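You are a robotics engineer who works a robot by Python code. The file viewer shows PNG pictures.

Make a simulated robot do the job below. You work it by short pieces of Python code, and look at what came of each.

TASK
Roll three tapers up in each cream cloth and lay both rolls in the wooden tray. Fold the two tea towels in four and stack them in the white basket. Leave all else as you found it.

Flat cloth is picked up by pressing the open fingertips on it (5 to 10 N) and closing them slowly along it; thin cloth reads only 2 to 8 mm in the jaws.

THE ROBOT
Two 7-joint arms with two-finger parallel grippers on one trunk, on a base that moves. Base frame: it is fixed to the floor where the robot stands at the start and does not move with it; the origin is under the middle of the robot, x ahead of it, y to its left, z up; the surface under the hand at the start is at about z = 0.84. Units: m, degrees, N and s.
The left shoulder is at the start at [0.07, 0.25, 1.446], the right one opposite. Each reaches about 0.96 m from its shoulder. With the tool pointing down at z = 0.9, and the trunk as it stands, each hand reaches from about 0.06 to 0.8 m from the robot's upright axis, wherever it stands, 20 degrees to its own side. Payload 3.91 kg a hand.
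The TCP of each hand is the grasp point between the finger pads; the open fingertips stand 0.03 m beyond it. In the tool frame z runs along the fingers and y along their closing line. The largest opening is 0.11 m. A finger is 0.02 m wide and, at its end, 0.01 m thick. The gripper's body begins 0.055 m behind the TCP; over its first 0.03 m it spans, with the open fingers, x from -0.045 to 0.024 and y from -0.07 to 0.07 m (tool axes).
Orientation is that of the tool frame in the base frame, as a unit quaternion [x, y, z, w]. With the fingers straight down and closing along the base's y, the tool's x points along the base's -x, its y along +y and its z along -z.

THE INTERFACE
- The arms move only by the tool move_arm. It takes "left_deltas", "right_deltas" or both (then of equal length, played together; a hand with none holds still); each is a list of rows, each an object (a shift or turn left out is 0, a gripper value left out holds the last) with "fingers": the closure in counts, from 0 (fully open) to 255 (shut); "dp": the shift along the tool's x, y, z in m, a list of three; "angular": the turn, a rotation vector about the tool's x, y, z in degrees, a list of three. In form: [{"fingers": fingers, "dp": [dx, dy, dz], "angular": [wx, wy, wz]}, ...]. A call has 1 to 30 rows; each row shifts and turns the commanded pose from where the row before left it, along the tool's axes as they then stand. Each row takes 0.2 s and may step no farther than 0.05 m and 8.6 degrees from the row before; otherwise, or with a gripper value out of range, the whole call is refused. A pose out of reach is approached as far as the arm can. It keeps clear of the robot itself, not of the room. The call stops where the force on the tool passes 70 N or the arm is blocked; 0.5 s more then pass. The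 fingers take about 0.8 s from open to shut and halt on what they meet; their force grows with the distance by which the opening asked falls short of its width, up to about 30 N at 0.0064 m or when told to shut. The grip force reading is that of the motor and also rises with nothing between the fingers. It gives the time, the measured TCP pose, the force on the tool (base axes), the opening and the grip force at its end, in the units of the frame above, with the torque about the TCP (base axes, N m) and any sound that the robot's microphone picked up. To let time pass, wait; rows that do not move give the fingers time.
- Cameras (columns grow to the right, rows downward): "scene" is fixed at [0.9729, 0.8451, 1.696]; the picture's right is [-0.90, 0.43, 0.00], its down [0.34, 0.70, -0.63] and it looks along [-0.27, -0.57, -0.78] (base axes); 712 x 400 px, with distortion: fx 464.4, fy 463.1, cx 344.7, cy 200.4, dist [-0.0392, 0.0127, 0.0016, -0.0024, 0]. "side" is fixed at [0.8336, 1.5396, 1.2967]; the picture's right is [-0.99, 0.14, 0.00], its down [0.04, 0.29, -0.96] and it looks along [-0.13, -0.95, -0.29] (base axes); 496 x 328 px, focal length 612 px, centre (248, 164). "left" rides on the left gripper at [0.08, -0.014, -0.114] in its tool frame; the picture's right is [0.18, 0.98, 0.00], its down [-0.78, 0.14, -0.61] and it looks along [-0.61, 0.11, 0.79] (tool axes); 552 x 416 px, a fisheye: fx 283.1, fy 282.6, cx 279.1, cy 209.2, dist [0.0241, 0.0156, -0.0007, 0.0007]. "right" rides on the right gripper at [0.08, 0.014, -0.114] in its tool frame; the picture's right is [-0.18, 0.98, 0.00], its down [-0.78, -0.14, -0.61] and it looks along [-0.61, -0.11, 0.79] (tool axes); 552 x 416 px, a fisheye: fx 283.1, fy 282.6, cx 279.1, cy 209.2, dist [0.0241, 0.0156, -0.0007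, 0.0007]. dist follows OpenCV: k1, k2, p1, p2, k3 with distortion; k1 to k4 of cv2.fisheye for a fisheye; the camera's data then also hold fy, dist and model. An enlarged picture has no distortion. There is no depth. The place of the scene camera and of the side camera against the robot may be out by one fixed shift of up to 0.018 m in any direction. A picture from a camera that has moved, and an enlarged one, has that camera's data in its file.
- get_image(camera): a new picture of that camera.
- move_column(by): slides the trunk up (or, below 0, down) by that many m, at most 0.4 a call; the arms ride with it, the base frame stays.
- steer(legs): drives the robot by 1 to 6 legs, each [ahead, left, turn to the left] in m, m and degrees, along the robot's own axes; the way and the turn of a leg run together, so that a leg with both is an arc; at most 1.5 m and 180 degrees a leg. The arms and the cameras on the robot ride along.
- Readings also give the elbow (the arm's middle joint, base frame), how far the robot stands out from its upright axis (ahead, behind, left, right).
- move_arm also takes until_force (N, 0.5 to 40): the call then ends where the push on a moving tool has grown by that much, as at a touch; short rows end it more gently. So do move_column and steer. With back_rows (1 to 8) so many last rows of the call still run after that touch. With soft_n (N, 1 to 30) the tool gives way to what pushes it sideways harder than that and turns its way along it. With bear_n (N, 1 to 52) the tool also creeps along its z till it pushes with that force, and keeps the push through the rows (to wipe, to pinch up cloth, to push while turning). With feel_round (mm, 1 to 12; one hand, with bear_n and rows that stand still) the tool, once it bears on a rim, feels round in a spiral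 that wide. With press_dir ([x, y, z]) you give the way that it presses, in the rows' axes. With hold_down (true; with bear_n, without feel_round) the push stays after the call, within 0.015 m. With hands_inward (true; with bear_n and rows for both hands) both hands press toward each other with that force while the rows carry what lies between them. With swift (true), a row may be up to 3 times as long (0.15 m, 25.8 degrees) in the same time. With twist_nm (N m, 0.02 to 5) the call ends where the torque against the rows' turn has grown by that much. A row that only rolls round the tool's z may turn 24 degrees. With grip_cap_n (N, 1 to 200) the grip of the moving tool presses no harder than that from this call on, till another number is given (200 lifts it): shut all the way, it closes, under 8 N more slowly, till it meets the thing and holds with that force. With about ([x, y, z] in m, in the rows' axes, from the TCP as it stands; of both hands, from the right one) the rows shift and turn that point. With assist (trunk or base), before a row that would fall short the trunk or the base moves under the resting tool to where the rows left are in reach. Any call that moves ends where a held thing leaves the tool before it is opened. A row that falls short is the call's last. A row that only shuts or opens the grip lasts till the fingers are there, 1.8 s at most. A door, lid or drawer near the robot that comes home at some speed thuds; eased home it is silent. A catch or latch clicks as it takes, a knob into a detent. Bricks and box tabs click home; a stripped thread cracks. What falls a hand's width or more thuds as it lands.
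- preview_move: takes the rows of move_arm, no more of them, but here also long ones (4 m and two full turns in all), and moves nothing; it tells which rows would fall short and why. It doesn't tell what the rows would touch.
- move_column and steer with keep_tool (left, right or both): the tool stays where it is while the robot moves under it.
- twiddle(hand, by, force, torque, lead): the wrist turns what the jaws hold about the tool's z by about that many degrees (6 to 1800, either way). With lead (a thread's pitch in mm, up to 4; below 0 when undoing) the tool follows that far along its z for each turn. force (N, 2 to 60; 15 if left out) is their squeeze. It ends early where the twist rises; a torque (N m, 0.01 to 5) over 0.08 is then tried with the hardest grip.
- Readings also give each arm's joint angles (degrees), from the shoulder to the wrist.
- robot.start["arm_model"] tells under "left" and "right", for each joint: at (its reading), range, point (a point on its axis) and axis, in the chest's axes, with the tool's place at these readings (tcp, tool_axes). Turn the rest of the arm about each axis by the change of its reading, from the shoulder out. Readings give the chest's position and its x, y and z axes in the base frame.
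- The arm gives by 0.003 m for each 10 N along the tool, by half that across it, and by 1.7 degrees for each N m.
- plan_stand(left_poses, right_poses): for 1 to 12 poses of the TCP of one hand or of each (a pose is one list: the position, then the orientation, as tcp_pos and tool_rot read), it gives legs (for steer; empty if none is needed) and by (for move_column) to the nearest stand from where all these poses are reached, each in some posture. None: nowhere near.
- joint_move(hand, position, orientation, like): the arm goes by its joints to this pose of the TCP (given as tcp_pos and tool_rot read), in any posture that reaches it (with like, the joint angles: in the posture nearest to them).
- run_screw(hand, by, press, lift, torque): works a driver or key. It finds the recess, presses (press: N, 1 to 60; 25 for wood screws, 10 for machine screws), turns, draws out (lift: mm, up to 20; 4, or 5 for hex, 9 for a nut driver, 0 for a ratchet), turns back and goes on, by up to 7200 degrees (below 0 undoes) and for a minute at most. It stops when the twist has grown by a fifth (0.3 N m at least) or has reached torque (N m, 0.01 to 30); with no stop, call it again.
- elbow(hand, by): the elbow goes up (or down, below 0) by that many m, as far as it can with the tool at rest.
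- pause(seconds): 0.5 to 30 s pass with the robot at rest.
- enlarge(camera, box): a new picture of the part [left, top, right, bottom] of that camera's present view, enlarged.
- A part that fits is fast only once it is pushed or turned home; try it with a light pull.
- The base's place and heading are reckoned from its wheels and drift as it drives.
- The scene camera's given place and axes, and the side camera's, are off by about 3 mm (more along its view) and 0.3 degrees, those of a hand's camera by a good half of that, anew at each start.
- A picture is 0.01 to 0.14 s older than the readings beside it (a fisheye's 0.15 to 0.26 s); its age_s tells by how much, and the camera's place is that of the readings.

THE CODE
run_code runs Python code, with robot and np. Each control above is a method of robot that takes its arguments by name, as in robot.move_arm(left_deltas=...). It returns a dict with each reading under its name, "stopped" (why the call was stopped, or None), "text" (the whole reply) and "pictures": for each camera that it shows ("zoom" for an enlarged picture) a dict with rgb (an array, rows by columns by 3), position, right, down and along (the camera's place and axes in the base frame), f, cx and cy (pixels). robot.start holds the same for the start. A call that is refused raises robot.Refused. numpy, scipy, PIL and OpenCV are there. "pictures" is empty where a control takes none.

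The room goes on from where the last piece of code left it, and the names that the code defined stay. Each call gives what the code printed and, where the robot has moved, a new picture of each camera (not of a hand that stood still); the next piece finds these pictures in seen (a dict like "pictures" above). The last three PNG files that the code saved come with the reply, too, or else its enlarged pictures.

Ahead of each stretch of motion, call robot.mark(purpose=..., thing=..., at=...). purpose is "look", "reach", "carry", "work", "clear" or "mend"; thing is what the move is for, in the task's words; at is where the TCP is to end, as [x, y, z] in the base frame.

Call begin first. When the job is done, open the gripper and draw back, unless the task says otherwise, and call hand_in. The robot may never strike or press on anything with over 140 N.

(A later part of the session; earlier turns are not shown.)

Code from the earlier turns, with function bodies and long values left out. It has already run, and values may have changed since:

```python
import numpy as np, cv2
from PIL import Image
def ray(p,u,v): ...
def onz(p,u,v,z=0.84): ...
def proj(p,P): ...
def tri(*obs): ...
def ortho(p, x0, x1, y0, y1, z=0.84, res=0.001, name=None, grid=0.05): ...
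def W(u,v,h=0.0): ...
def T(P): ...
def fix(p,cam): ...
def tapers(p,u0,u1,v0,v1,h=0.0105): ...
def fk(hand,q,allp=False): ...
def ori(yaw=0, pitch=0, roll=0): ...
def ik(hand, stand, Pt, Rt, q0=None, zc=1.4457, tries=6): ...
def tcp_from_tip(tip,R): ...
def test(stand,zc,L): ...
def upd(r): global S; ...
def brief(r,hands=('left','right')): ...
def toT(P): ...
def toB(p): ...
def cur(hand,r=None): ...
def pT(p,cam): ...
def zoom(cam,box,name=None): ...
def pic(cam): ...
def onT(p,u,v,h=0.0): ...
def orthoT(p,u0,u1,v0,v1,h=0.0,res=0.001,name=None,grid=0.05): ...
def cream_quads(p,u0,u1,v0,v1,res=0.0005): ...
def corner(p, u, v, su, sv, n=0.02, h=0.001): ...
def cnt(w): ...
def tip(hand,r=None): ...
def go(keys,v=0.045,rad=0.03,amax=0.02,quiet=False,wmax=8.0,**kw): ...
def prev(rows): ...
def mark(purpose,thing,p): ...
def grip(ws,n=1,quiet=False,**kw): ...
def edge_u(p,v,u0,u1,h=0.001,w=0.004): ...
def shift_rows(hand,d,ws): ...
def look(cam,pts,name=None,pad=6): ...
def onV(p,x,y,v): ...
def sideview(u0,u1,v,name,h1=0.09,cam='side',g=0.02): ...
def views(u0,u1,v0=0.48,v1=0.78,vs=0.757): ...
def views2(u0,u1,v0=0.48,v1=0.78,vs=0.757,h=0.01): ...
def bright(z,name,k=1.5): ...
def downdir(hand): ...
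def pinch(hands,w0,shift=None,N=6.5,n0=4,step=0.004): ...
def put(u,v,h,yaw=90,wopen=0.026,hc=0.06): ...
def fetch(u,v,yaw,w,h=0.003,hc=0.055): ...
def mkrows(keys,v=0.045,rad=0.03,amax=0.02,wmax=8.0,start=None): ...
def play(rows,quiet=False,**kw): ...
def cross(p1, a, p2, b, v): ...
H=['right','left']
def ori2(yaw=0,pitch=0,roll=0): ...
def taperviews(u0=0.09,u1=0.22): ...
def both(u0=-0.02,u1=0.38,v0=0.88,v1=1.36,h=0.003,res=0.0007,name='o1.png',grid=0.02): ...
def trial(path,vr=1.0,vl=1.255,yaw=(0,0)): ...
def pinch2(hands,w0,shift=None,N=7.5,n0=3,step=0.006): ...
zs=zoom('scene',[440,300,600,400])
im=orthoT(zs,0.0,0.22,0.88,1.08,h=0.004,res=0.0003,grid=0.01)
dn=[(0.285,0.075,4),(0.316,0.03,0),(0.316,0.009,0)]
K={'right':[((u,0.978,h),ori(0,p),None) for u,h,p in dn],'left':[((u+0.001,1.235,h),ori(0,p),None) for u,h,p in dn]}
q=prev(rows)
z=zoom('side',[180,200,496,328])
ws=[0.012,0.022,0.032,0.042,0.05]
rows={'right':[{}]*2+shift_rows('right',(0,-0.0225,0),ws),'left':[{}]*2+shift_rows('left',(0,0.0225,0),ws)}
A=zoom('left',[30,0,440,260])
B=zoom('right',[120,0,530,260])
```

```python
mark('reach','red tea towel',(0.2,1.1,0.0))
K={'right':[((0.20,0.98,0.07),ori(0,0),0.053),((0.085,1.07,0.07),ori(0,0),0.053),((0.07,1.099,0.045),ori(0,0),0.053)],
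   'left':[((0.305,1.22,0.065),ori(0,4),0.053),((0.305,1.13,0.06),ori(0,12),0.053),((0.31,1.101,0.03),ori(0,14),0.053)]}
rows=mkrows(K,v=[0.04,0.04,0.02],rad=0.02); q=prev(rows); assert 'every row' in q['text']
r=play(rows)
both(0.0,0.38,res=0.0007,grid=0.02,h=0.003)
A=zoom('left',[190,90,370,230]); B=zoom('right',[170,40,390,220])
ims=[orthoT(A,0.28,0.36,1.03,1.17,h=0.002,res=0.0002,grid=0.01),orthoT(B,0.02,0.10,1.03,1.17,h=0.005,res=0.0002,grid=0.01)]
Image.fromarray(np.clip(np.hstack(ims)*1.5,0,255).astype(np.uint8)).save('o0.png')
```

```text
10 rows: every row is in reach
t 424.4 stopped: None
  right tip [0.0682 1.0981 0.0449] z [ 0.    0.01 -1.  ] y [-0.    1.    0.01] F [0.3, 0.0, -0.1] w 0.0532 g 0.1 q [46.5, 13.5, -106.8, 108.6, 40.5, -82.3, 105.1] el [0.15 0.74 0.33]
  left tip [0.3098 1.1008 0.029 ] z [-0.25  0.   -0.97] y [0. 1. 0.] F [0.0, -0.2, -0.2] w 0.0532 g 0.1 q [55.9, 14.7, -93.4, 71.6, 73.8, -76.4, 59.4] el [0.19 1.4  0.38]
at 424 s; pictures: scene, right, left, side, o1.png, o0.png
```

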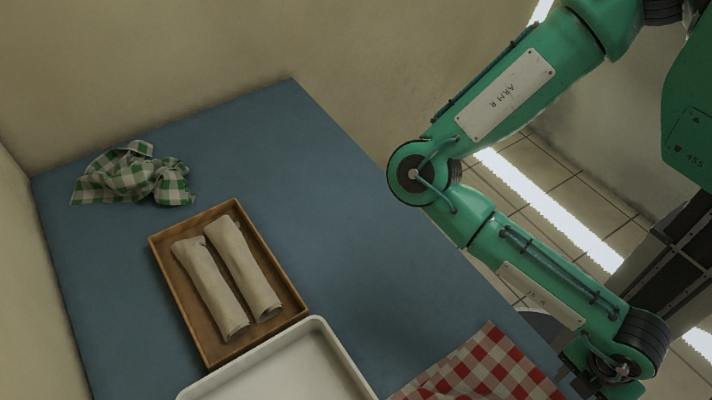

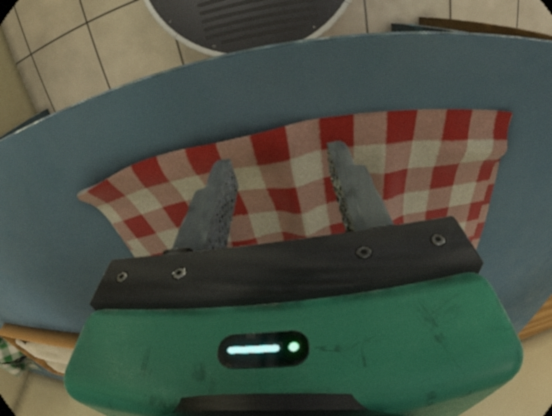

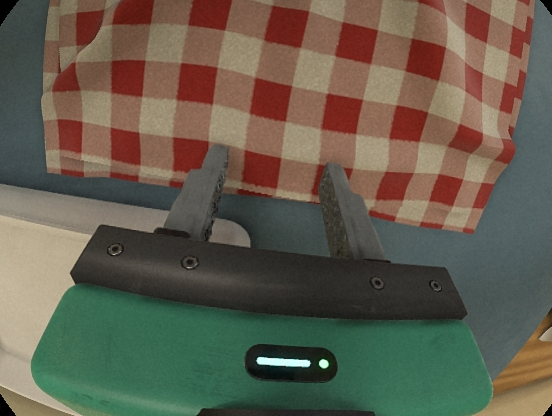

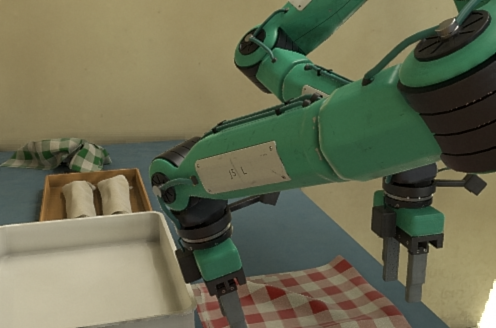

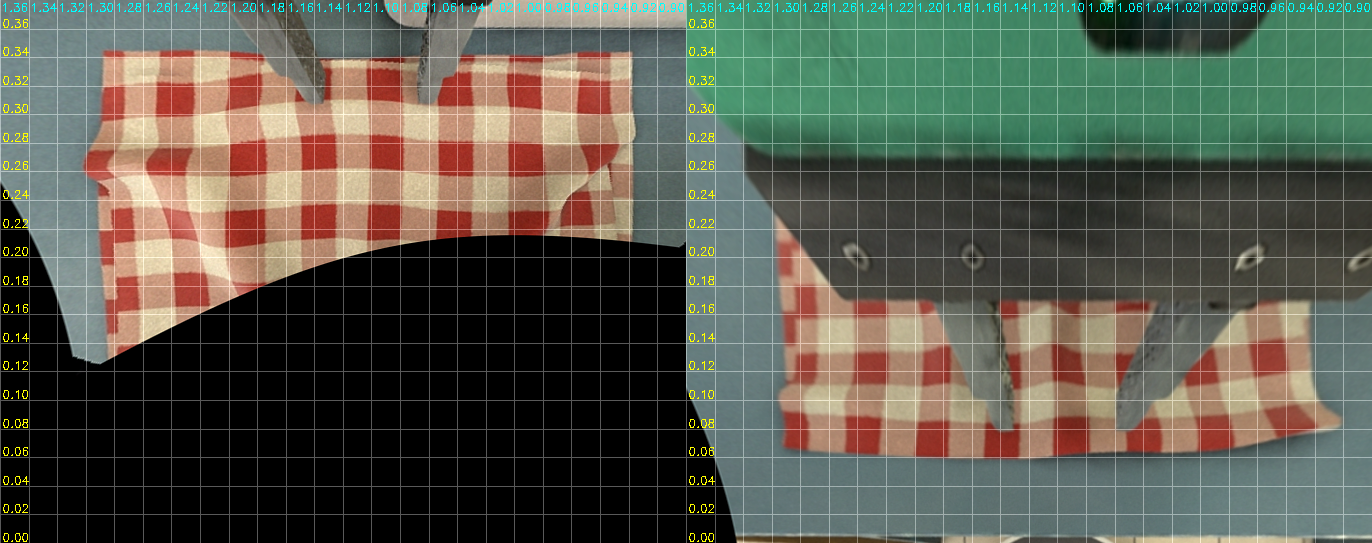

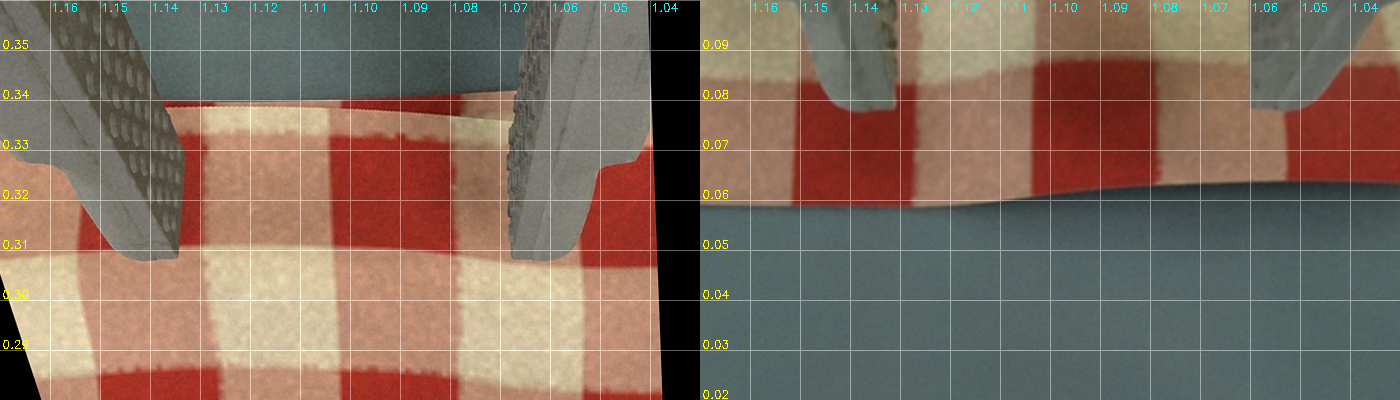

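```python
go({'right':[((0.073,1.096,0.012),None,None)],'left':[((0.3165,1.098,0.0045),None,None)]},v=0.012,quiet=True)
r=play({'left':[{}]*2+shift_rows('left',(-0.016,0,0),[None]*4)},bear_n=3,press_dir=downdir('left'))
go({'left':[((0.3005,1.098,0.014),None,None),((0.326,1.098,0.014),None,None)]},v=0.008,rad=0.004)
A=zoom('left',[190,90,370,230]); B=zoom('right',[170,40,390,220])
ims=[orthoT(A,0.28,0.36,1.03,1.17,h=0.002,res=0.0002,grid=0.01),orthoT(B,0.02,0.10,1.03,1.17,h=0.005,res=0.0002,grid=0.01)]
Image.fromarray(np.clip(np.hstack(ims)*1.5,0,255).astype(np.uint8)).save('o0.png')
```

```text
t 427.3 stopped: None
  left tip [0.3006 1.0974 0.0028] z [-0.24  0.   -0.97] y [0. 1. 0.] F [1.4, -0.3, 2.7] w 0.0532 g 0.0 q [54.4, 13.4, -95.0, 69.2, 73.1, -73.6, 59.0] el [0.19 1.39 0.37]
t 428.9 stopped: None
  left tip [0.3249 1.0983 0.0126] z [-0.25  0.   -0.97] y [-0.  1.  0.] F [-0.1, -0.8, -0.2] w 0.0532 g 0.1 q [55.5, 12.2, -93.5, 65.5, 74.5, -75.0, 55.8] el [0.19 1.38 0.38]
at 429 s; pictures: scene, right, left, side, o0.png
```

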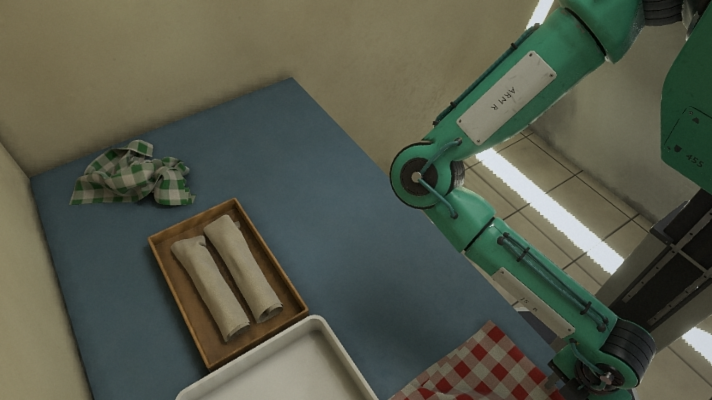

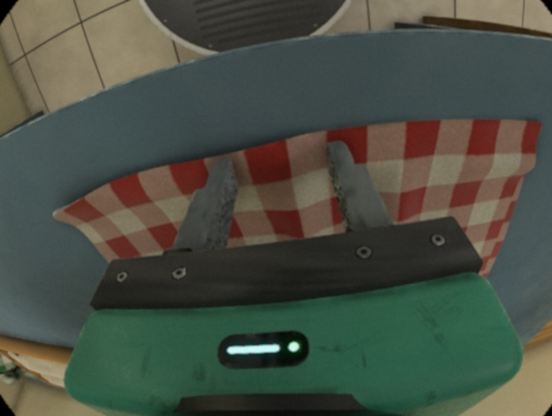

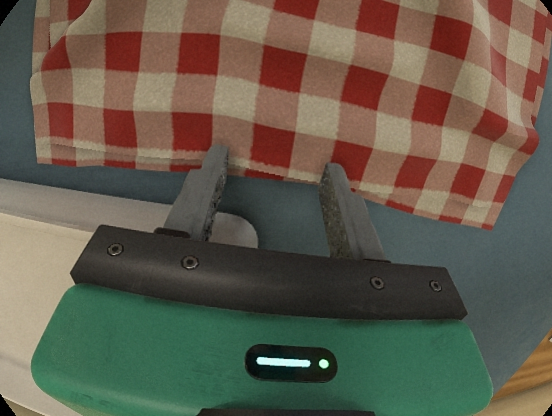

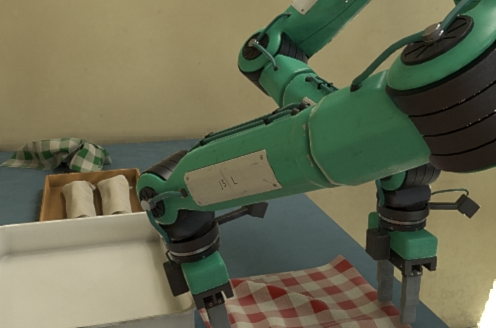

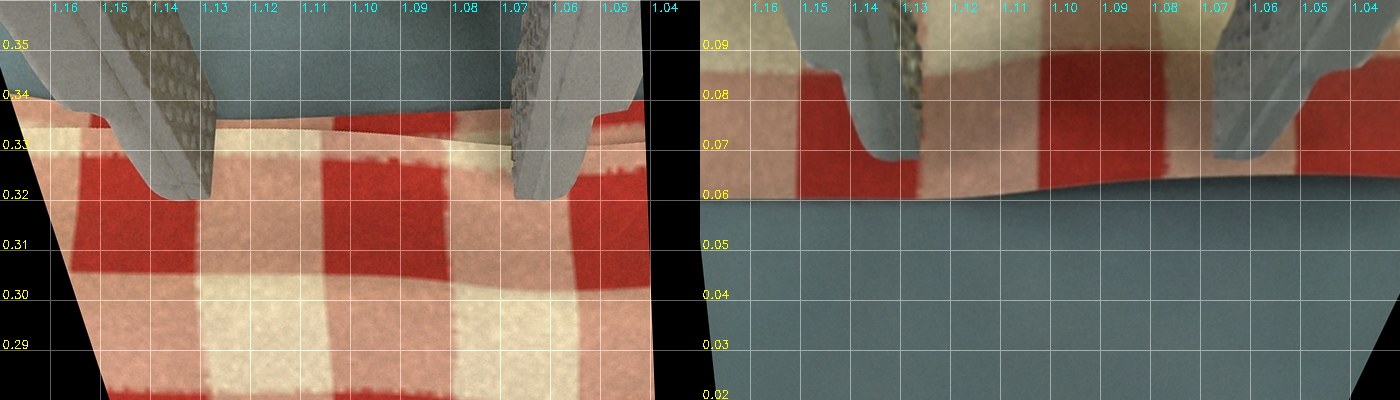

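```python
go({'right':[((0.0735,1.096,0.003),None,None)],'left':[((0.3165,1.098,0.0045),None,None)]},v=0.006,quiet=True)
A0=pic('left')
play({h:[{}]*2 for h in H},quiet=True,bear_n=4,press_dir=downdir('right'))
ws=[0.047,0.041,0.035,0.029,0.024]
r=play({'right':shift_rows('right',(0.002,0,0),ws),'left':shift_rows('left',(-0.002,0,0),ws)},bear_n=4,press_dir=downdir('right'))
A1=pic('left')
ims=[orthoT(p,0.24,0.36,0.90,1.32,h=0.002,res=0.0003,grid=0.01) for p in (A0,A1)]
Image.fromarray(np.clip(np.vstack(ims)*1.5,0,255).astype(np.uint8)).save('o1.png')
A=zoom('left',[170,60,390,240]); B=zoom('right',[170,60,390,240])
Image.fromarray(np.clip(np.hstack([A['rgb'],B['rgb']])*1.4,0,255).astype(np.uint8)).save('o0.png')
```

```text
t 432.9 stopped: None
  right tip [7.540e-02 1.096e+00 3.000e-04] z [-0.  0. -1.] y [-0.01  1.    0.  ] F [-0.1, 0.3, 4.0] w 0.0238 g 1.3 q [44.4, 13.2, -108.2, 102.0, 38.8, -76.9, 102.4] el [0.14 0.74 0.32]
  left tip [0.3142 1.0983 0.0027] z [-0.24  0.   -0.97] y [0. 1. 0.] F [0.8, 0.2, 5.7] w 0.0222 g 0.8 q [54.3, 12.5, -93.7, 66.1, 73.4, -74.1, 56.5] el [0.19 1.38 0.37]
at 433 s; pictures: scene, right, left, side, o1.png, o0.png
```

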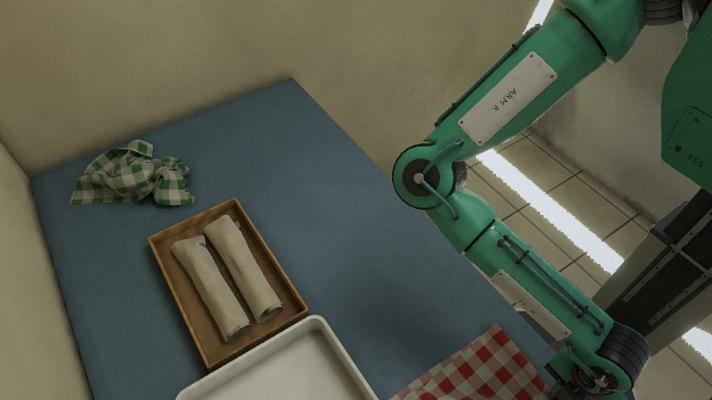

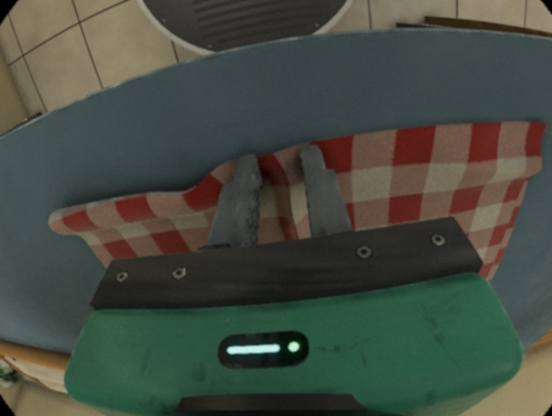

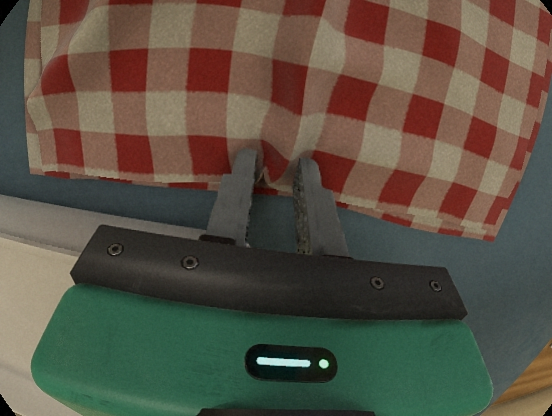

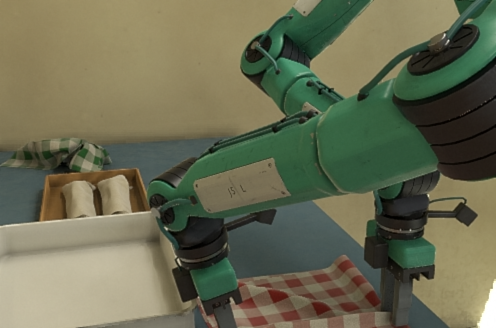

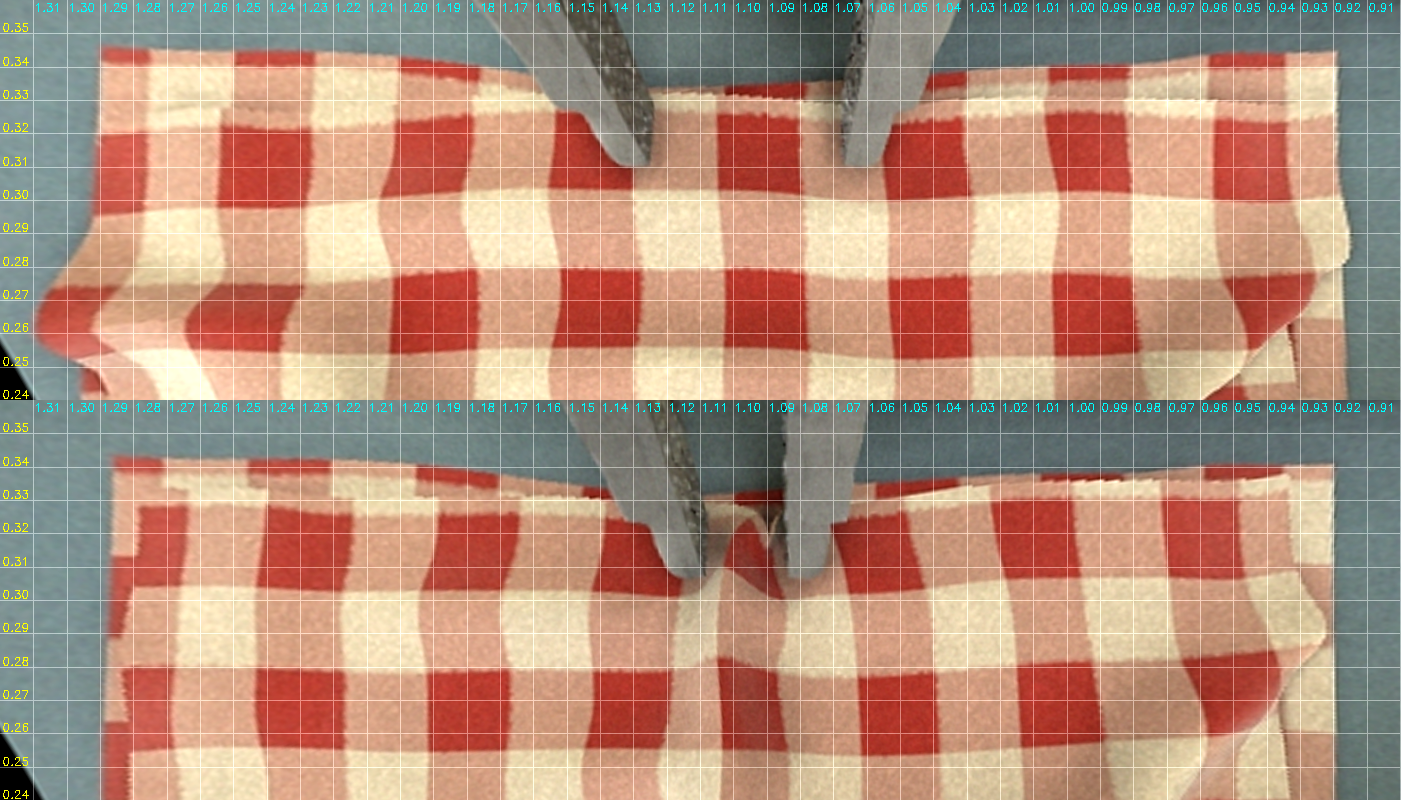

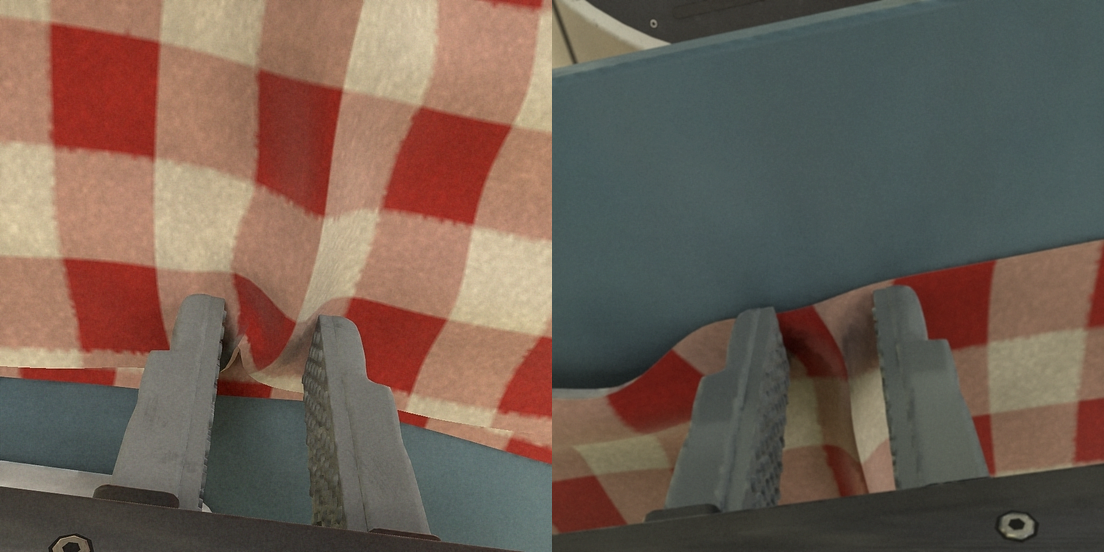

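```python
ws=[0.018,0.012,0.0]
r=play({'right':shift_rows('right',(0.001,0,0),ws)+[{}]*2,'left':shift_rows('left',(-0.001,0,0),ws)+[{}]*2},bear_n=5,press_dir=downdir('right'))
mark('work','red tea towel (bare the lower edge)',(0.285,1.098,0.004))
go({'left':[((0.311,1.098,0.028),None,None),((0.283,1.098,0.028),None,None),((0.283,1.098,0.006),None,None)]},v=0.012,rad=0.008)
A1=pic('left')
im=orthoT(A1,0.22,0.36,0.90,1.32,h=0.002,res=0.0003,grid=0.01)
Image.fromarray(np.clip(im*1.5,0,255).astype(np.uint8)).save('o1.png')
A=zoom('left',[170,60,390,240]); B=zoom('right',[170,60,390,240])
Image.fromarray(np.clip(np.hstack([A['rgb'],B['rgb']])*1.4,0,255).astype(np.uint8)).save('o0.png')
```

```text
t 439.4 stopped: None
  right tip [7.6300e-02 1.0964e+00 2.0000e-04] z [ 0.    0.01 -1.  ] y [-0.01  1.    0.01] F [-0.6, 0.4, 4.6] w 0.0092 g 27.5 q [44.3, 13.3, -108.1, 102.0, 38.6, -76.8, 102.2] el [0.14 0.74 0.32]
  left tip [0.3131 1.0977 0.0026] z [-0.24  0.   -0.97] y [0. 1. 0.] F [0.8, 0.0, 4.6] w 0.0032 g 6.8 q [54.3, 12.5, -93.7, 66.3, 73.3, -74.1, 56.7] el [0.19 1.38 0.37]
t 441.2 stopped: None
  left tip [0.2833 1.0986 0.005 ] z [-0.24 -0.   -0.97] y [ 0.  1. -0.] F [0.6, 0.0, 3.3] w 0.0032 g 7.4 q [52.9, 15.0, -93.9, 73.0, 70.9, -74.5, 61.2] el [0.18 1.4  0.37]
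at 441 s; pictures: scene, right, left, side, o1.png, o0.png
```

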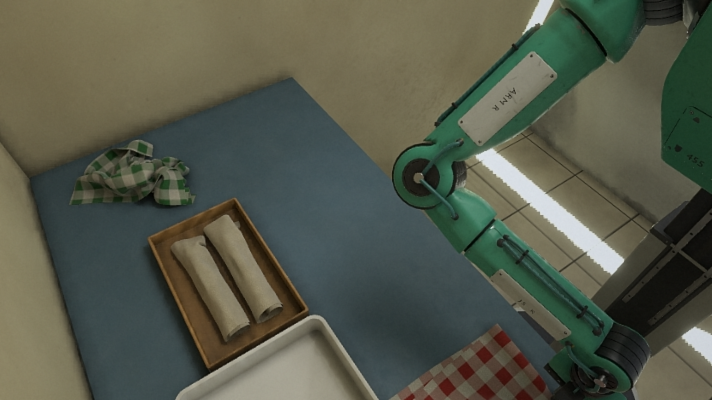

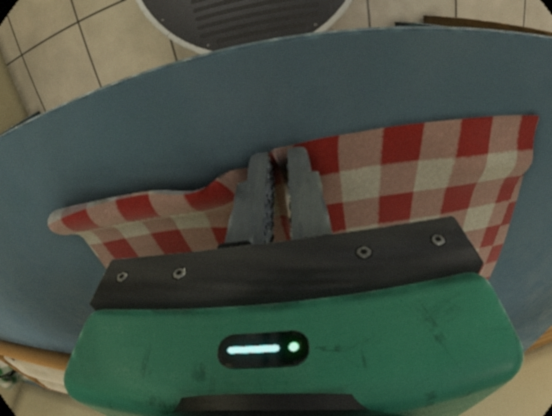

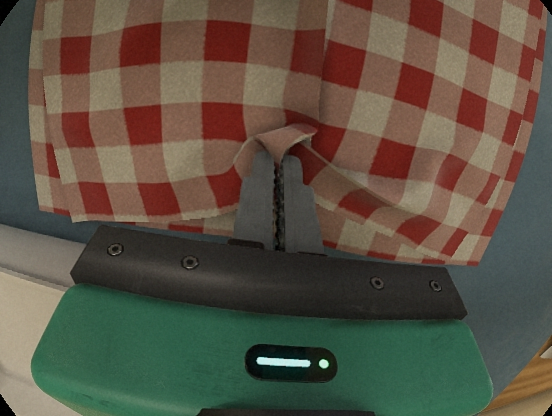

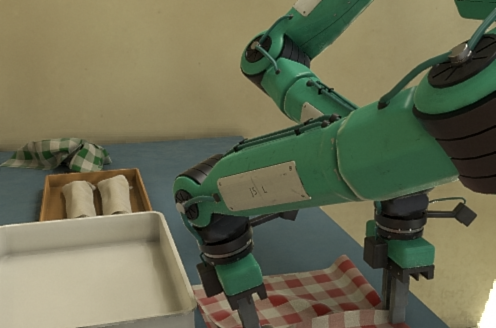

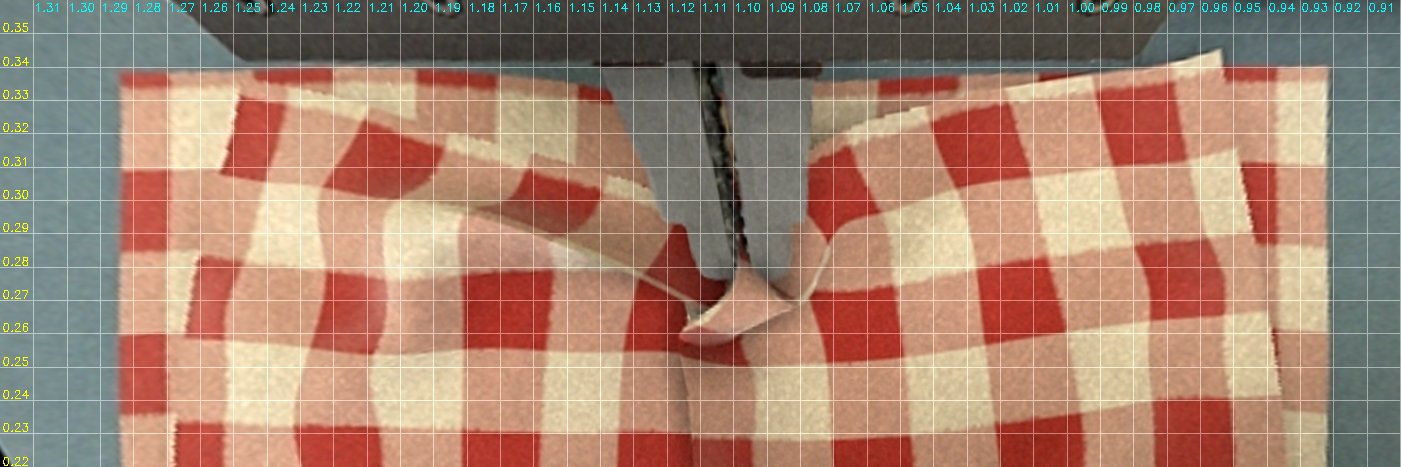

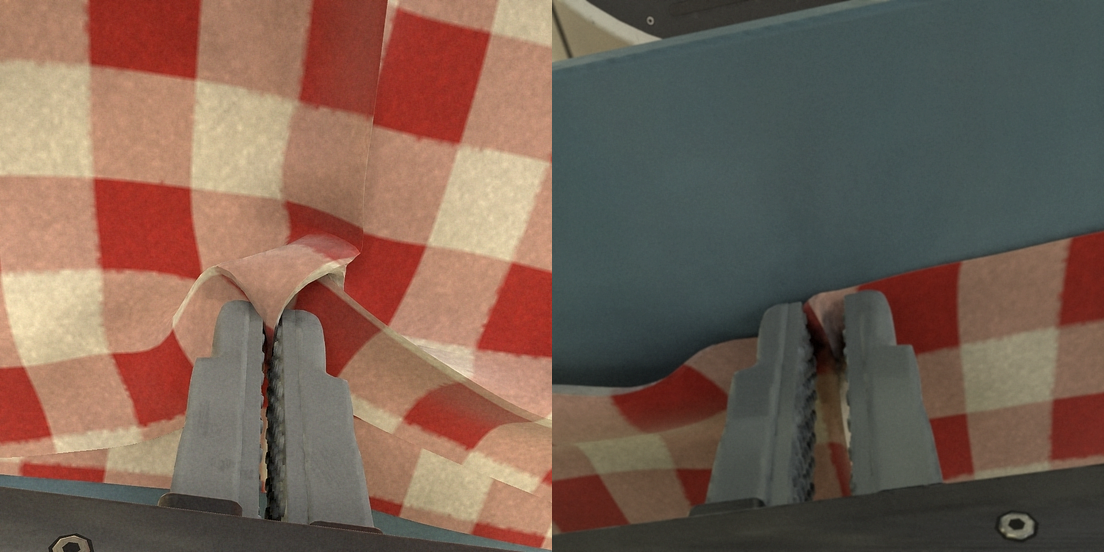

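```python
mark('reach','red tea towel (lower edge)',(0.316,1.098,0.003))
go({'left':[((0.2833,1.0986,0.008),None,0.03),((0.286,1.0986,0.026),None,0.05),((0.314,1.098,0.026),None,0.053),((0.316,1.098,0.016),None,0.053)]},v=[0.002,0.01,0.012,0.008],rad=0.006)
A1=pic('left')
im=orthoT(A1,0.22,0.36,0.90,1.32,h=0.002,res=0.0003,grid=0.01)
Image.fromarray(np.clip(im*1.5,0,255).astype(np.uint8)).save('o1.png')
A=zoom('left',[170,60,390,240]); bright(A,'zl.png',1.4)
```

```text
t 443.2 stopped: None
  left tip [0.3149 1.0976 0.0157] z [-0.24  0.   -0.97] y [0. 1. 0.] F [-0.2, -0.5, 0.0] w 0.0536 g 0.0 q [55.0, 13.1, -93.1, 68.2, 73.1, -75.5, 57.7] el [0.19 1.39 0.38]
at 443 s; pictures: scene, left, side, o1.png, zl.png
```

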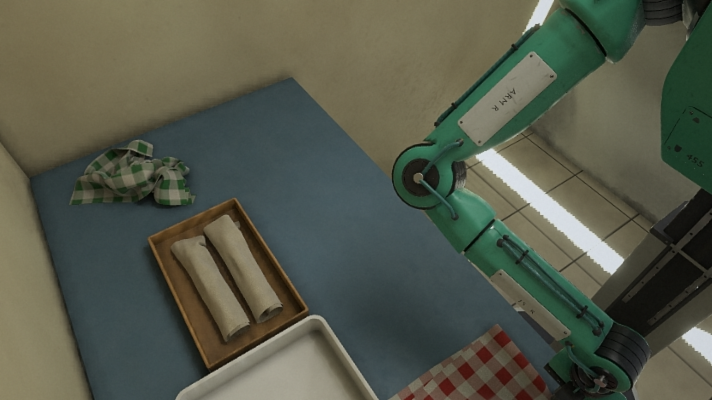

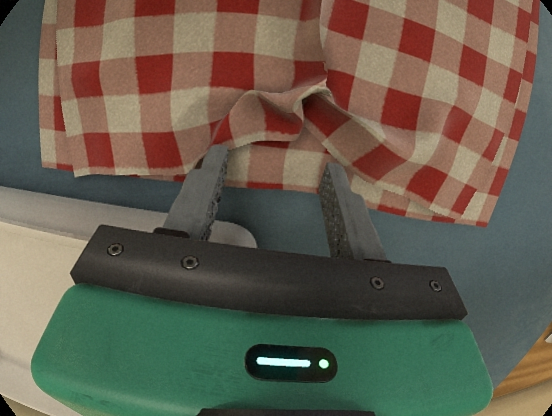

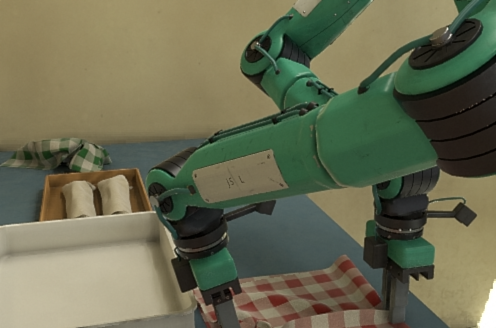

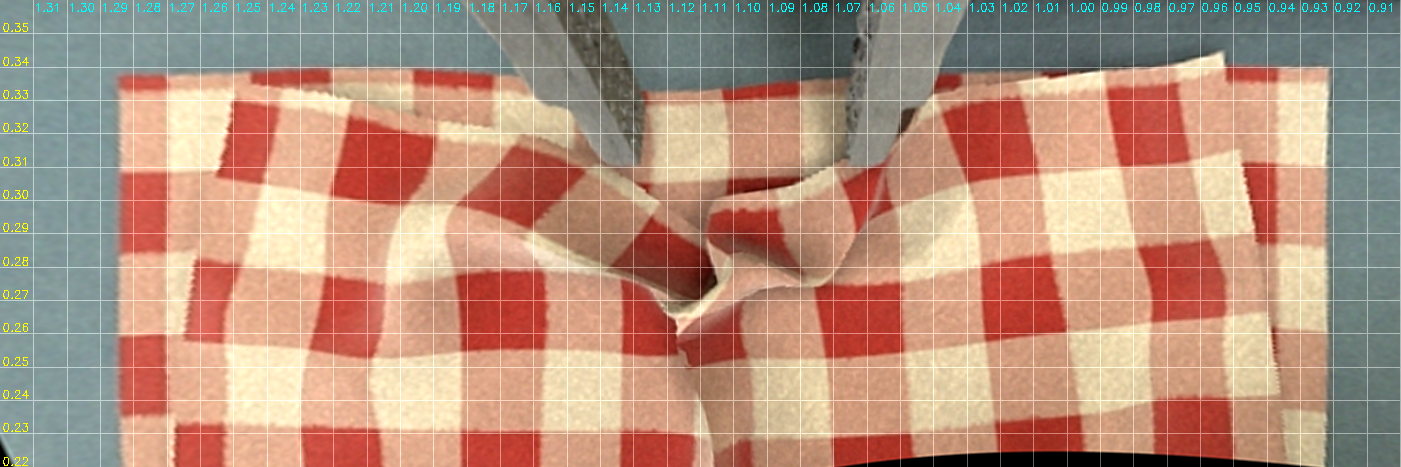

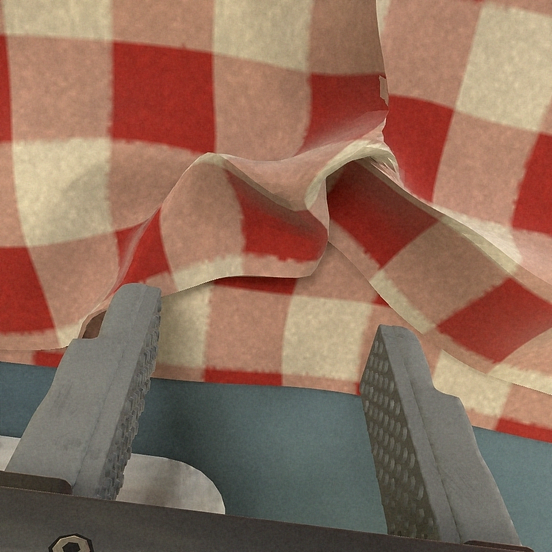

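```python
go({'left':[((0.314,1.098,0.004),None,None)]},v=0.006,quiet=True)
r=pinch2(['left'],0.053,{'left':(-0.002,0,0)},N=6.5)
A1=pic('left')
im=orthoT(A1,0.22,0.36,0.90,1.32,h=0.002,res=0.0003,grid=0.01)
Image.fromarray(np.clip(im*1.5,0,255).astype(np.uint8)).save('o1.png')
A=zoom('left',[170,60,390,240]); bright(A,'zl.png',1.4)
```

```text
t 454.0 stopped: None
  left tip [0.3129 1.0984 0.0014] z [-0.24  0.01 -0.97] y [0.   1.   0.01] F [0.3, 0.9, 7.0] w 0.0028 g 11.9 q [53.7, 12.4, -92.9, 66.2, 72.2, -74.7, 56.6] el [0.18 1.38 0.37]
at 454 s; pictures: scene, left, side, o1.png, zl.png
```

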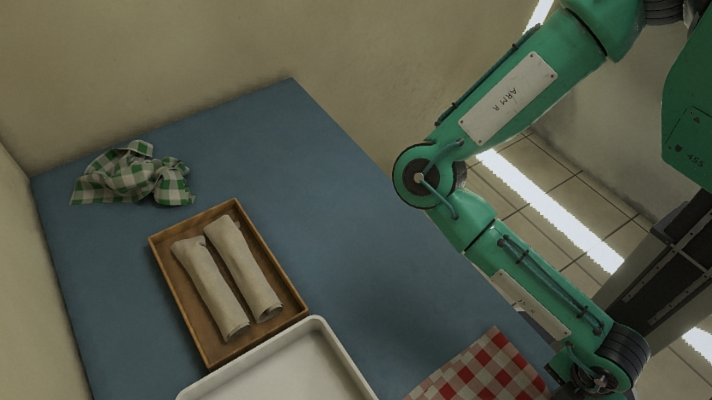

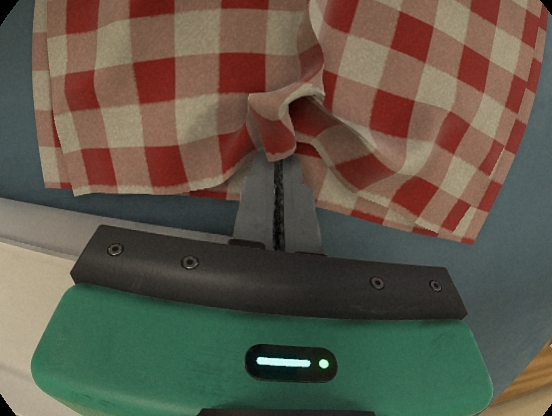

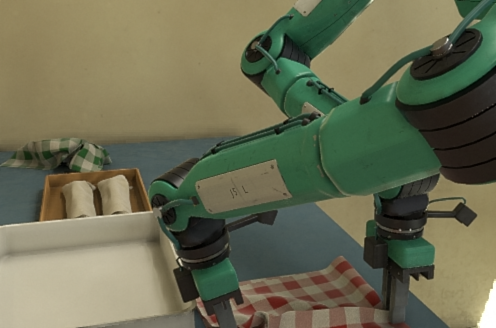

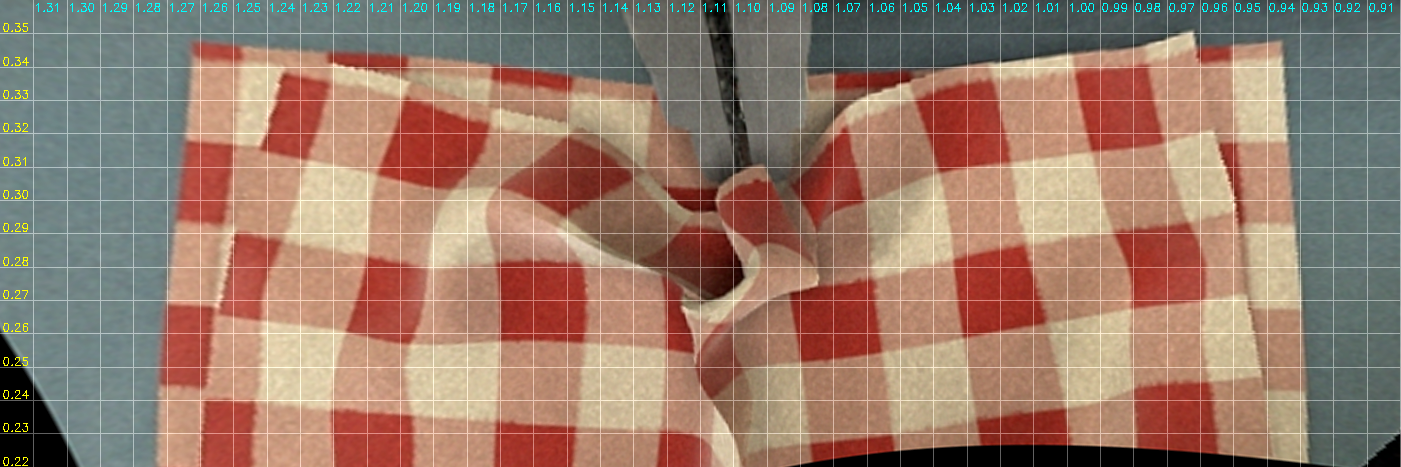

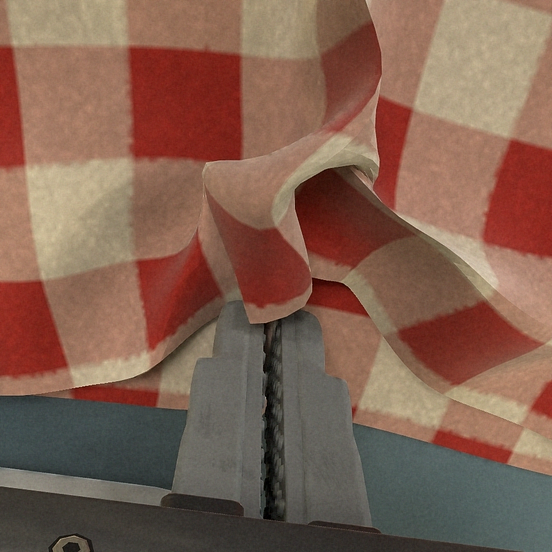

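```python
mark('work','red tea towel (fold in four)',(0.19,1.097,0.21))
K={'right':[((0.072,1.0964,0.06),None,None),((0.07,1.0964,0.215),None,None)],'left':[((0.311,1.0984,0.06),ori(0,8),None),((0.311,1.0984,0.215),ori(0,0),None)]}
rows=mkrows(K,v=[0.012,0.022],rad=0.01,amax=0.008); q=prev(rows); assert 'every row' in q['text']
r=play(rows)
z=zoom('side',[170,120,496,328]); bright(z,'z2.png',1.4)
A=zoom('left',[170,0,390,220]); B=zoom('right',[170,0,390,220])
Image.fromarray(np.clip(np.hstack([A['rgb'],B['rgb']])*1.4,0,255).astype(np.uint8)).save('o0.png')
```

```text
14 rows: every row is in reach
t 457.2 stopped: None
  right tip [0.0701 1.0952 0.2132] z [-0.  0. -1.] y [-0.01  1.    0.  ] F [0.7, 0.0, -0.2] w 0.0022 g 7.1 q [55.9, 12.3, -95.1, 126.7, 55.6, -99.9, 112.6] el [0.19 0.75 0.38]
  left tip [0.3103 1.0981 0.2126] z [-0.01  0.   -1.  ] y [0. 1. 0.] F [-0.6, -0.6, -0.6] w 0.0028 g 11.3 q [67.6, 23.2, -88.4, 101.2, 68.5, -87.0, 78.2] el [0.21 1.45 0.46]
at 459 s; pictures: scene, right, left, side, z2.png, o0.png
```

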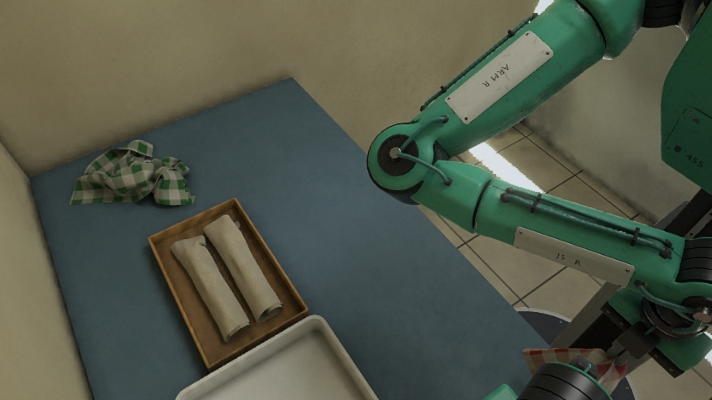

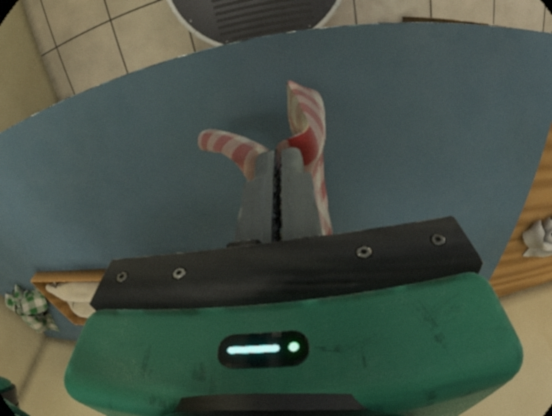

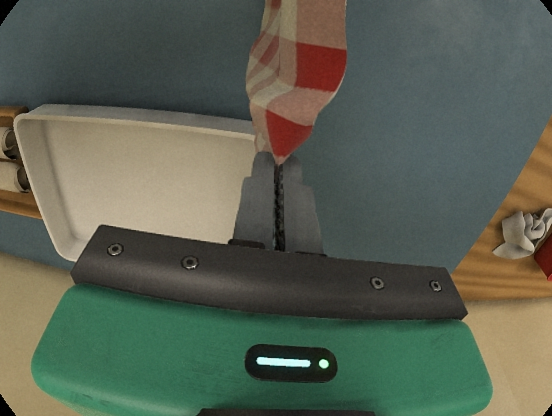

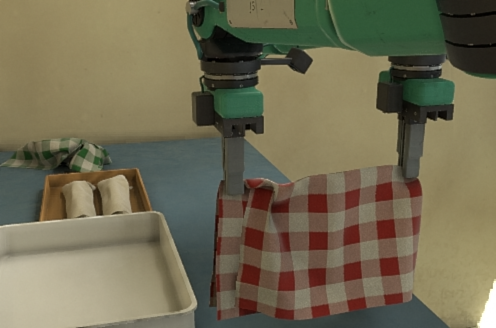

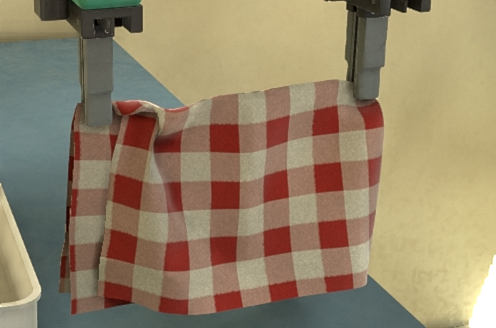

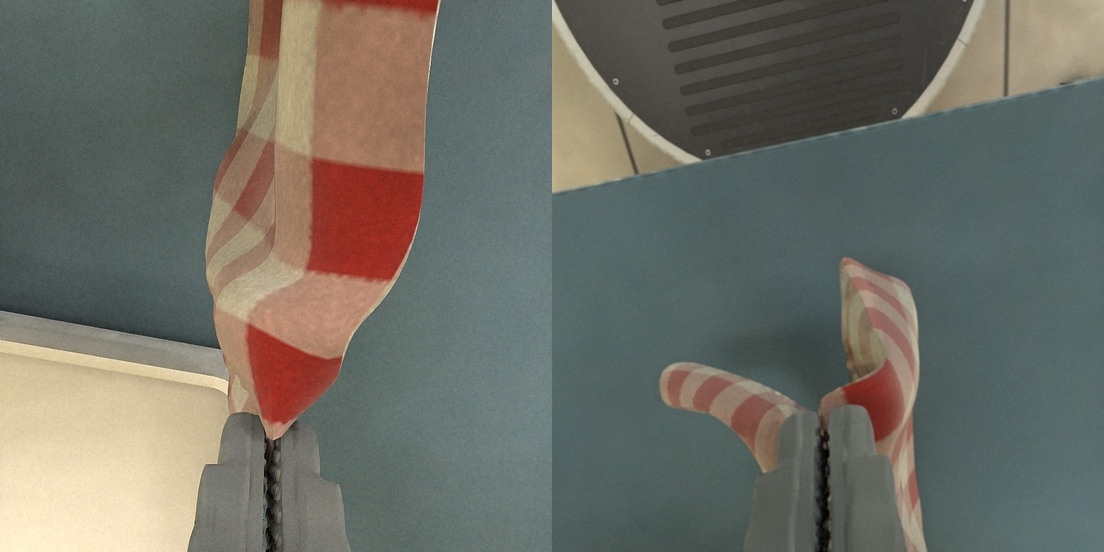

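```python
mark('carry','red tea towel',(0.422,0.914,0.017))
def pairkeys(L,d):
    K={'right':[],'left':[]}
    for u,v,h,th,p in L:
        e=np.array([np.cos(np.radians(th)),np.sin(np.radians(th)),0])*d/2; m=np.array([u,v,h])
        K['left'].append((m+e,ori2(th,0,p),None)); K['right'].append((m-e,ori2(th,0,p),None))
    return K
L=[(0.205,1.09,0.255,5,0),(0.26,1.055,0.27,22,0),(0.325,1.015,0.27,40,-4),(0.39,0.975,0.27,58,-10),(0.455,0.945,0.27,73,-16),(0.52,0.922,0.268,85,-21),(0.595,0.9135,0.26,90,-26)]
rows=mkrows(pairkeys(L,0.241),v=0.03,rad=0.02,amax=0.008,wmax=6); q=prev(rows); assert 'every row' in q['text']
r=play(rows)
z=zoom('side',[0,100,260,328]); bright(z,'z2.png',1.3)
A=zoom('left',[150,0,410,240]); B=zoom('right',[150,0,410,240])
Image.fromarray(np.clip(np.hstack([A['rgb'],B['rgb']])*1.3,0,255).astype(np.uint8)).save('o0.png')
```

```text
25 rows: every row is in reach
t 465.2 stopped: None
  right tip [0.5967 0.7946 0.2584] z [ 0.44  0.01 -0.9 ] y [-0.9   0.   -0.44] F [0.1, 0.2, 0.0] w 0.0024 g 6.3 q [79.0, 36.7, -93.2, 72.8, 66.3, -57.8, -46.1] el [0.19 0.59 0.54]
  left tip [0.5951 1.0332 0.2596] z [ 0.44  0.   -0.9 ] y [-0.9   0.01 -0.44] F [0.0, -0.8, -0.3] w 0.0028 g 10.8 q [71.4, 2.0, -78.1, 55.1, 47.2, -72.4, 144.6] el [0.25 1.31 0.48]
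at 466 s; pictures: scene, right, left, side, z2.png, o0.png
```

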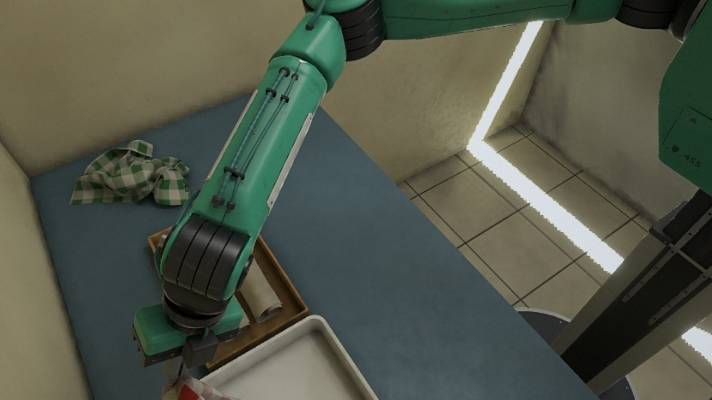

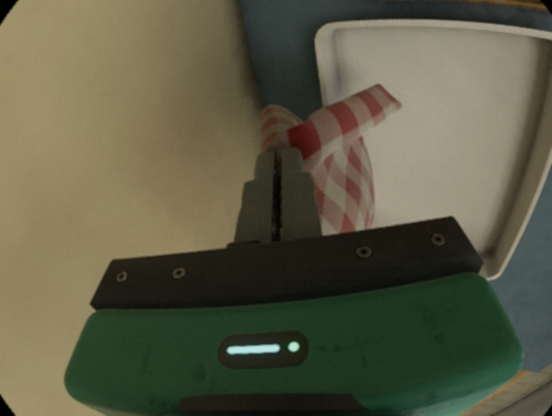

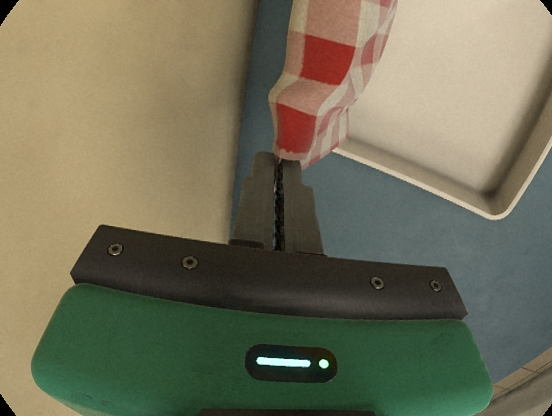

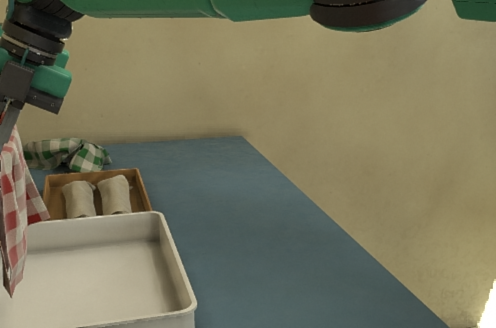

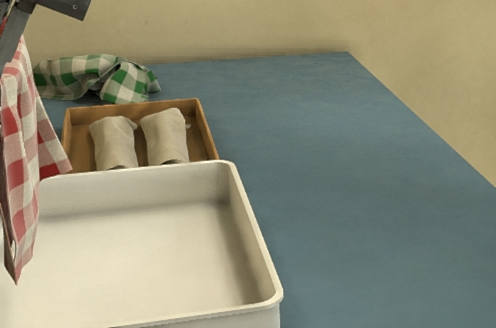

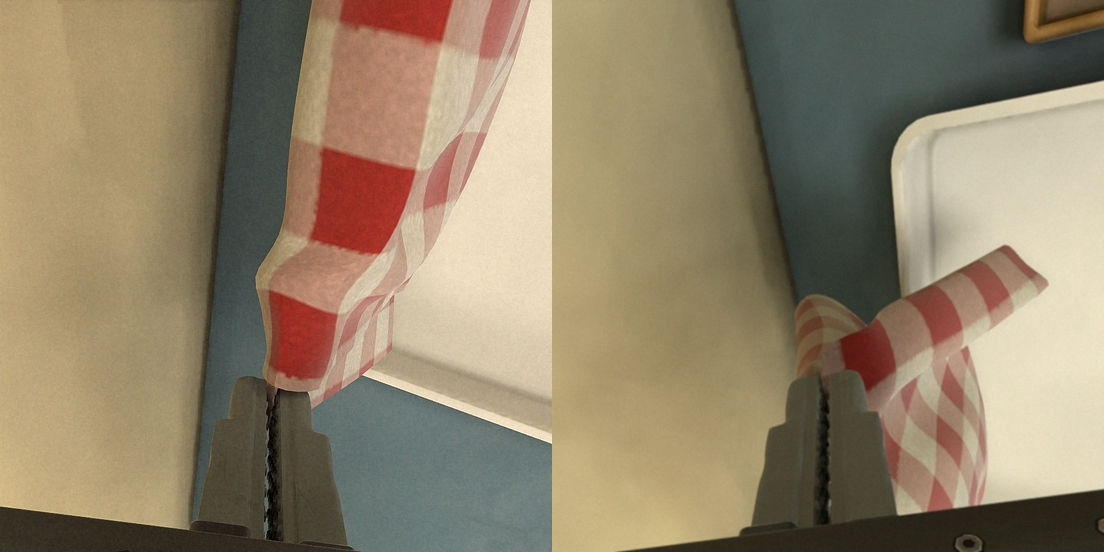

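```python
ps=pic('side'); pr=pic('right'); pl=pic('left')
print(tri((ps,49,217),(pr,401,104)), tri((ps,49,217),(pr,380,85)))
print('left bottom',[onV(ps,10,296,v).round(3) for v in (1.03,1.055)])
for p in (pr,):
    for px in [(268,106),(262,125)]:
        print(px,[onT(p,*px,h).round(3) for h in (0.09,0.12,0.16,0.2)] )
zs=zoom('scene',[130,330,270,400]); bright(zs,'z3.png',1.5)
```

```text
(array([0.54195763, 0.80961094, 0.09604677]), [0.0001829327892276633, 0.00018293278922737423]) (array([0.55337545, 0.79147416, 0.09067525]), [0.010516165051165415, 0.010516165051165484])
left bottom [array([0.584, 1.03 , 0.076]), array([0.581, 1.055, 0.089])]
(268, 106) [array([0.7  , 0.816, 0.09 ]), array([0.681, 0.806, 0.12 ]), array([0.657, 0.792, 0.16 ]), array([0.633, 0.778, 0.2  ])]
(262, 125) [array([0.714, 0.842, 0.09 ]), array([0.695, 0.829, 0.12 ]), array([0.668, 0.811, 0.16 ]), array([0.642, 0.794, 0.2  ])]
at 466 s; pictures: z3.png
```

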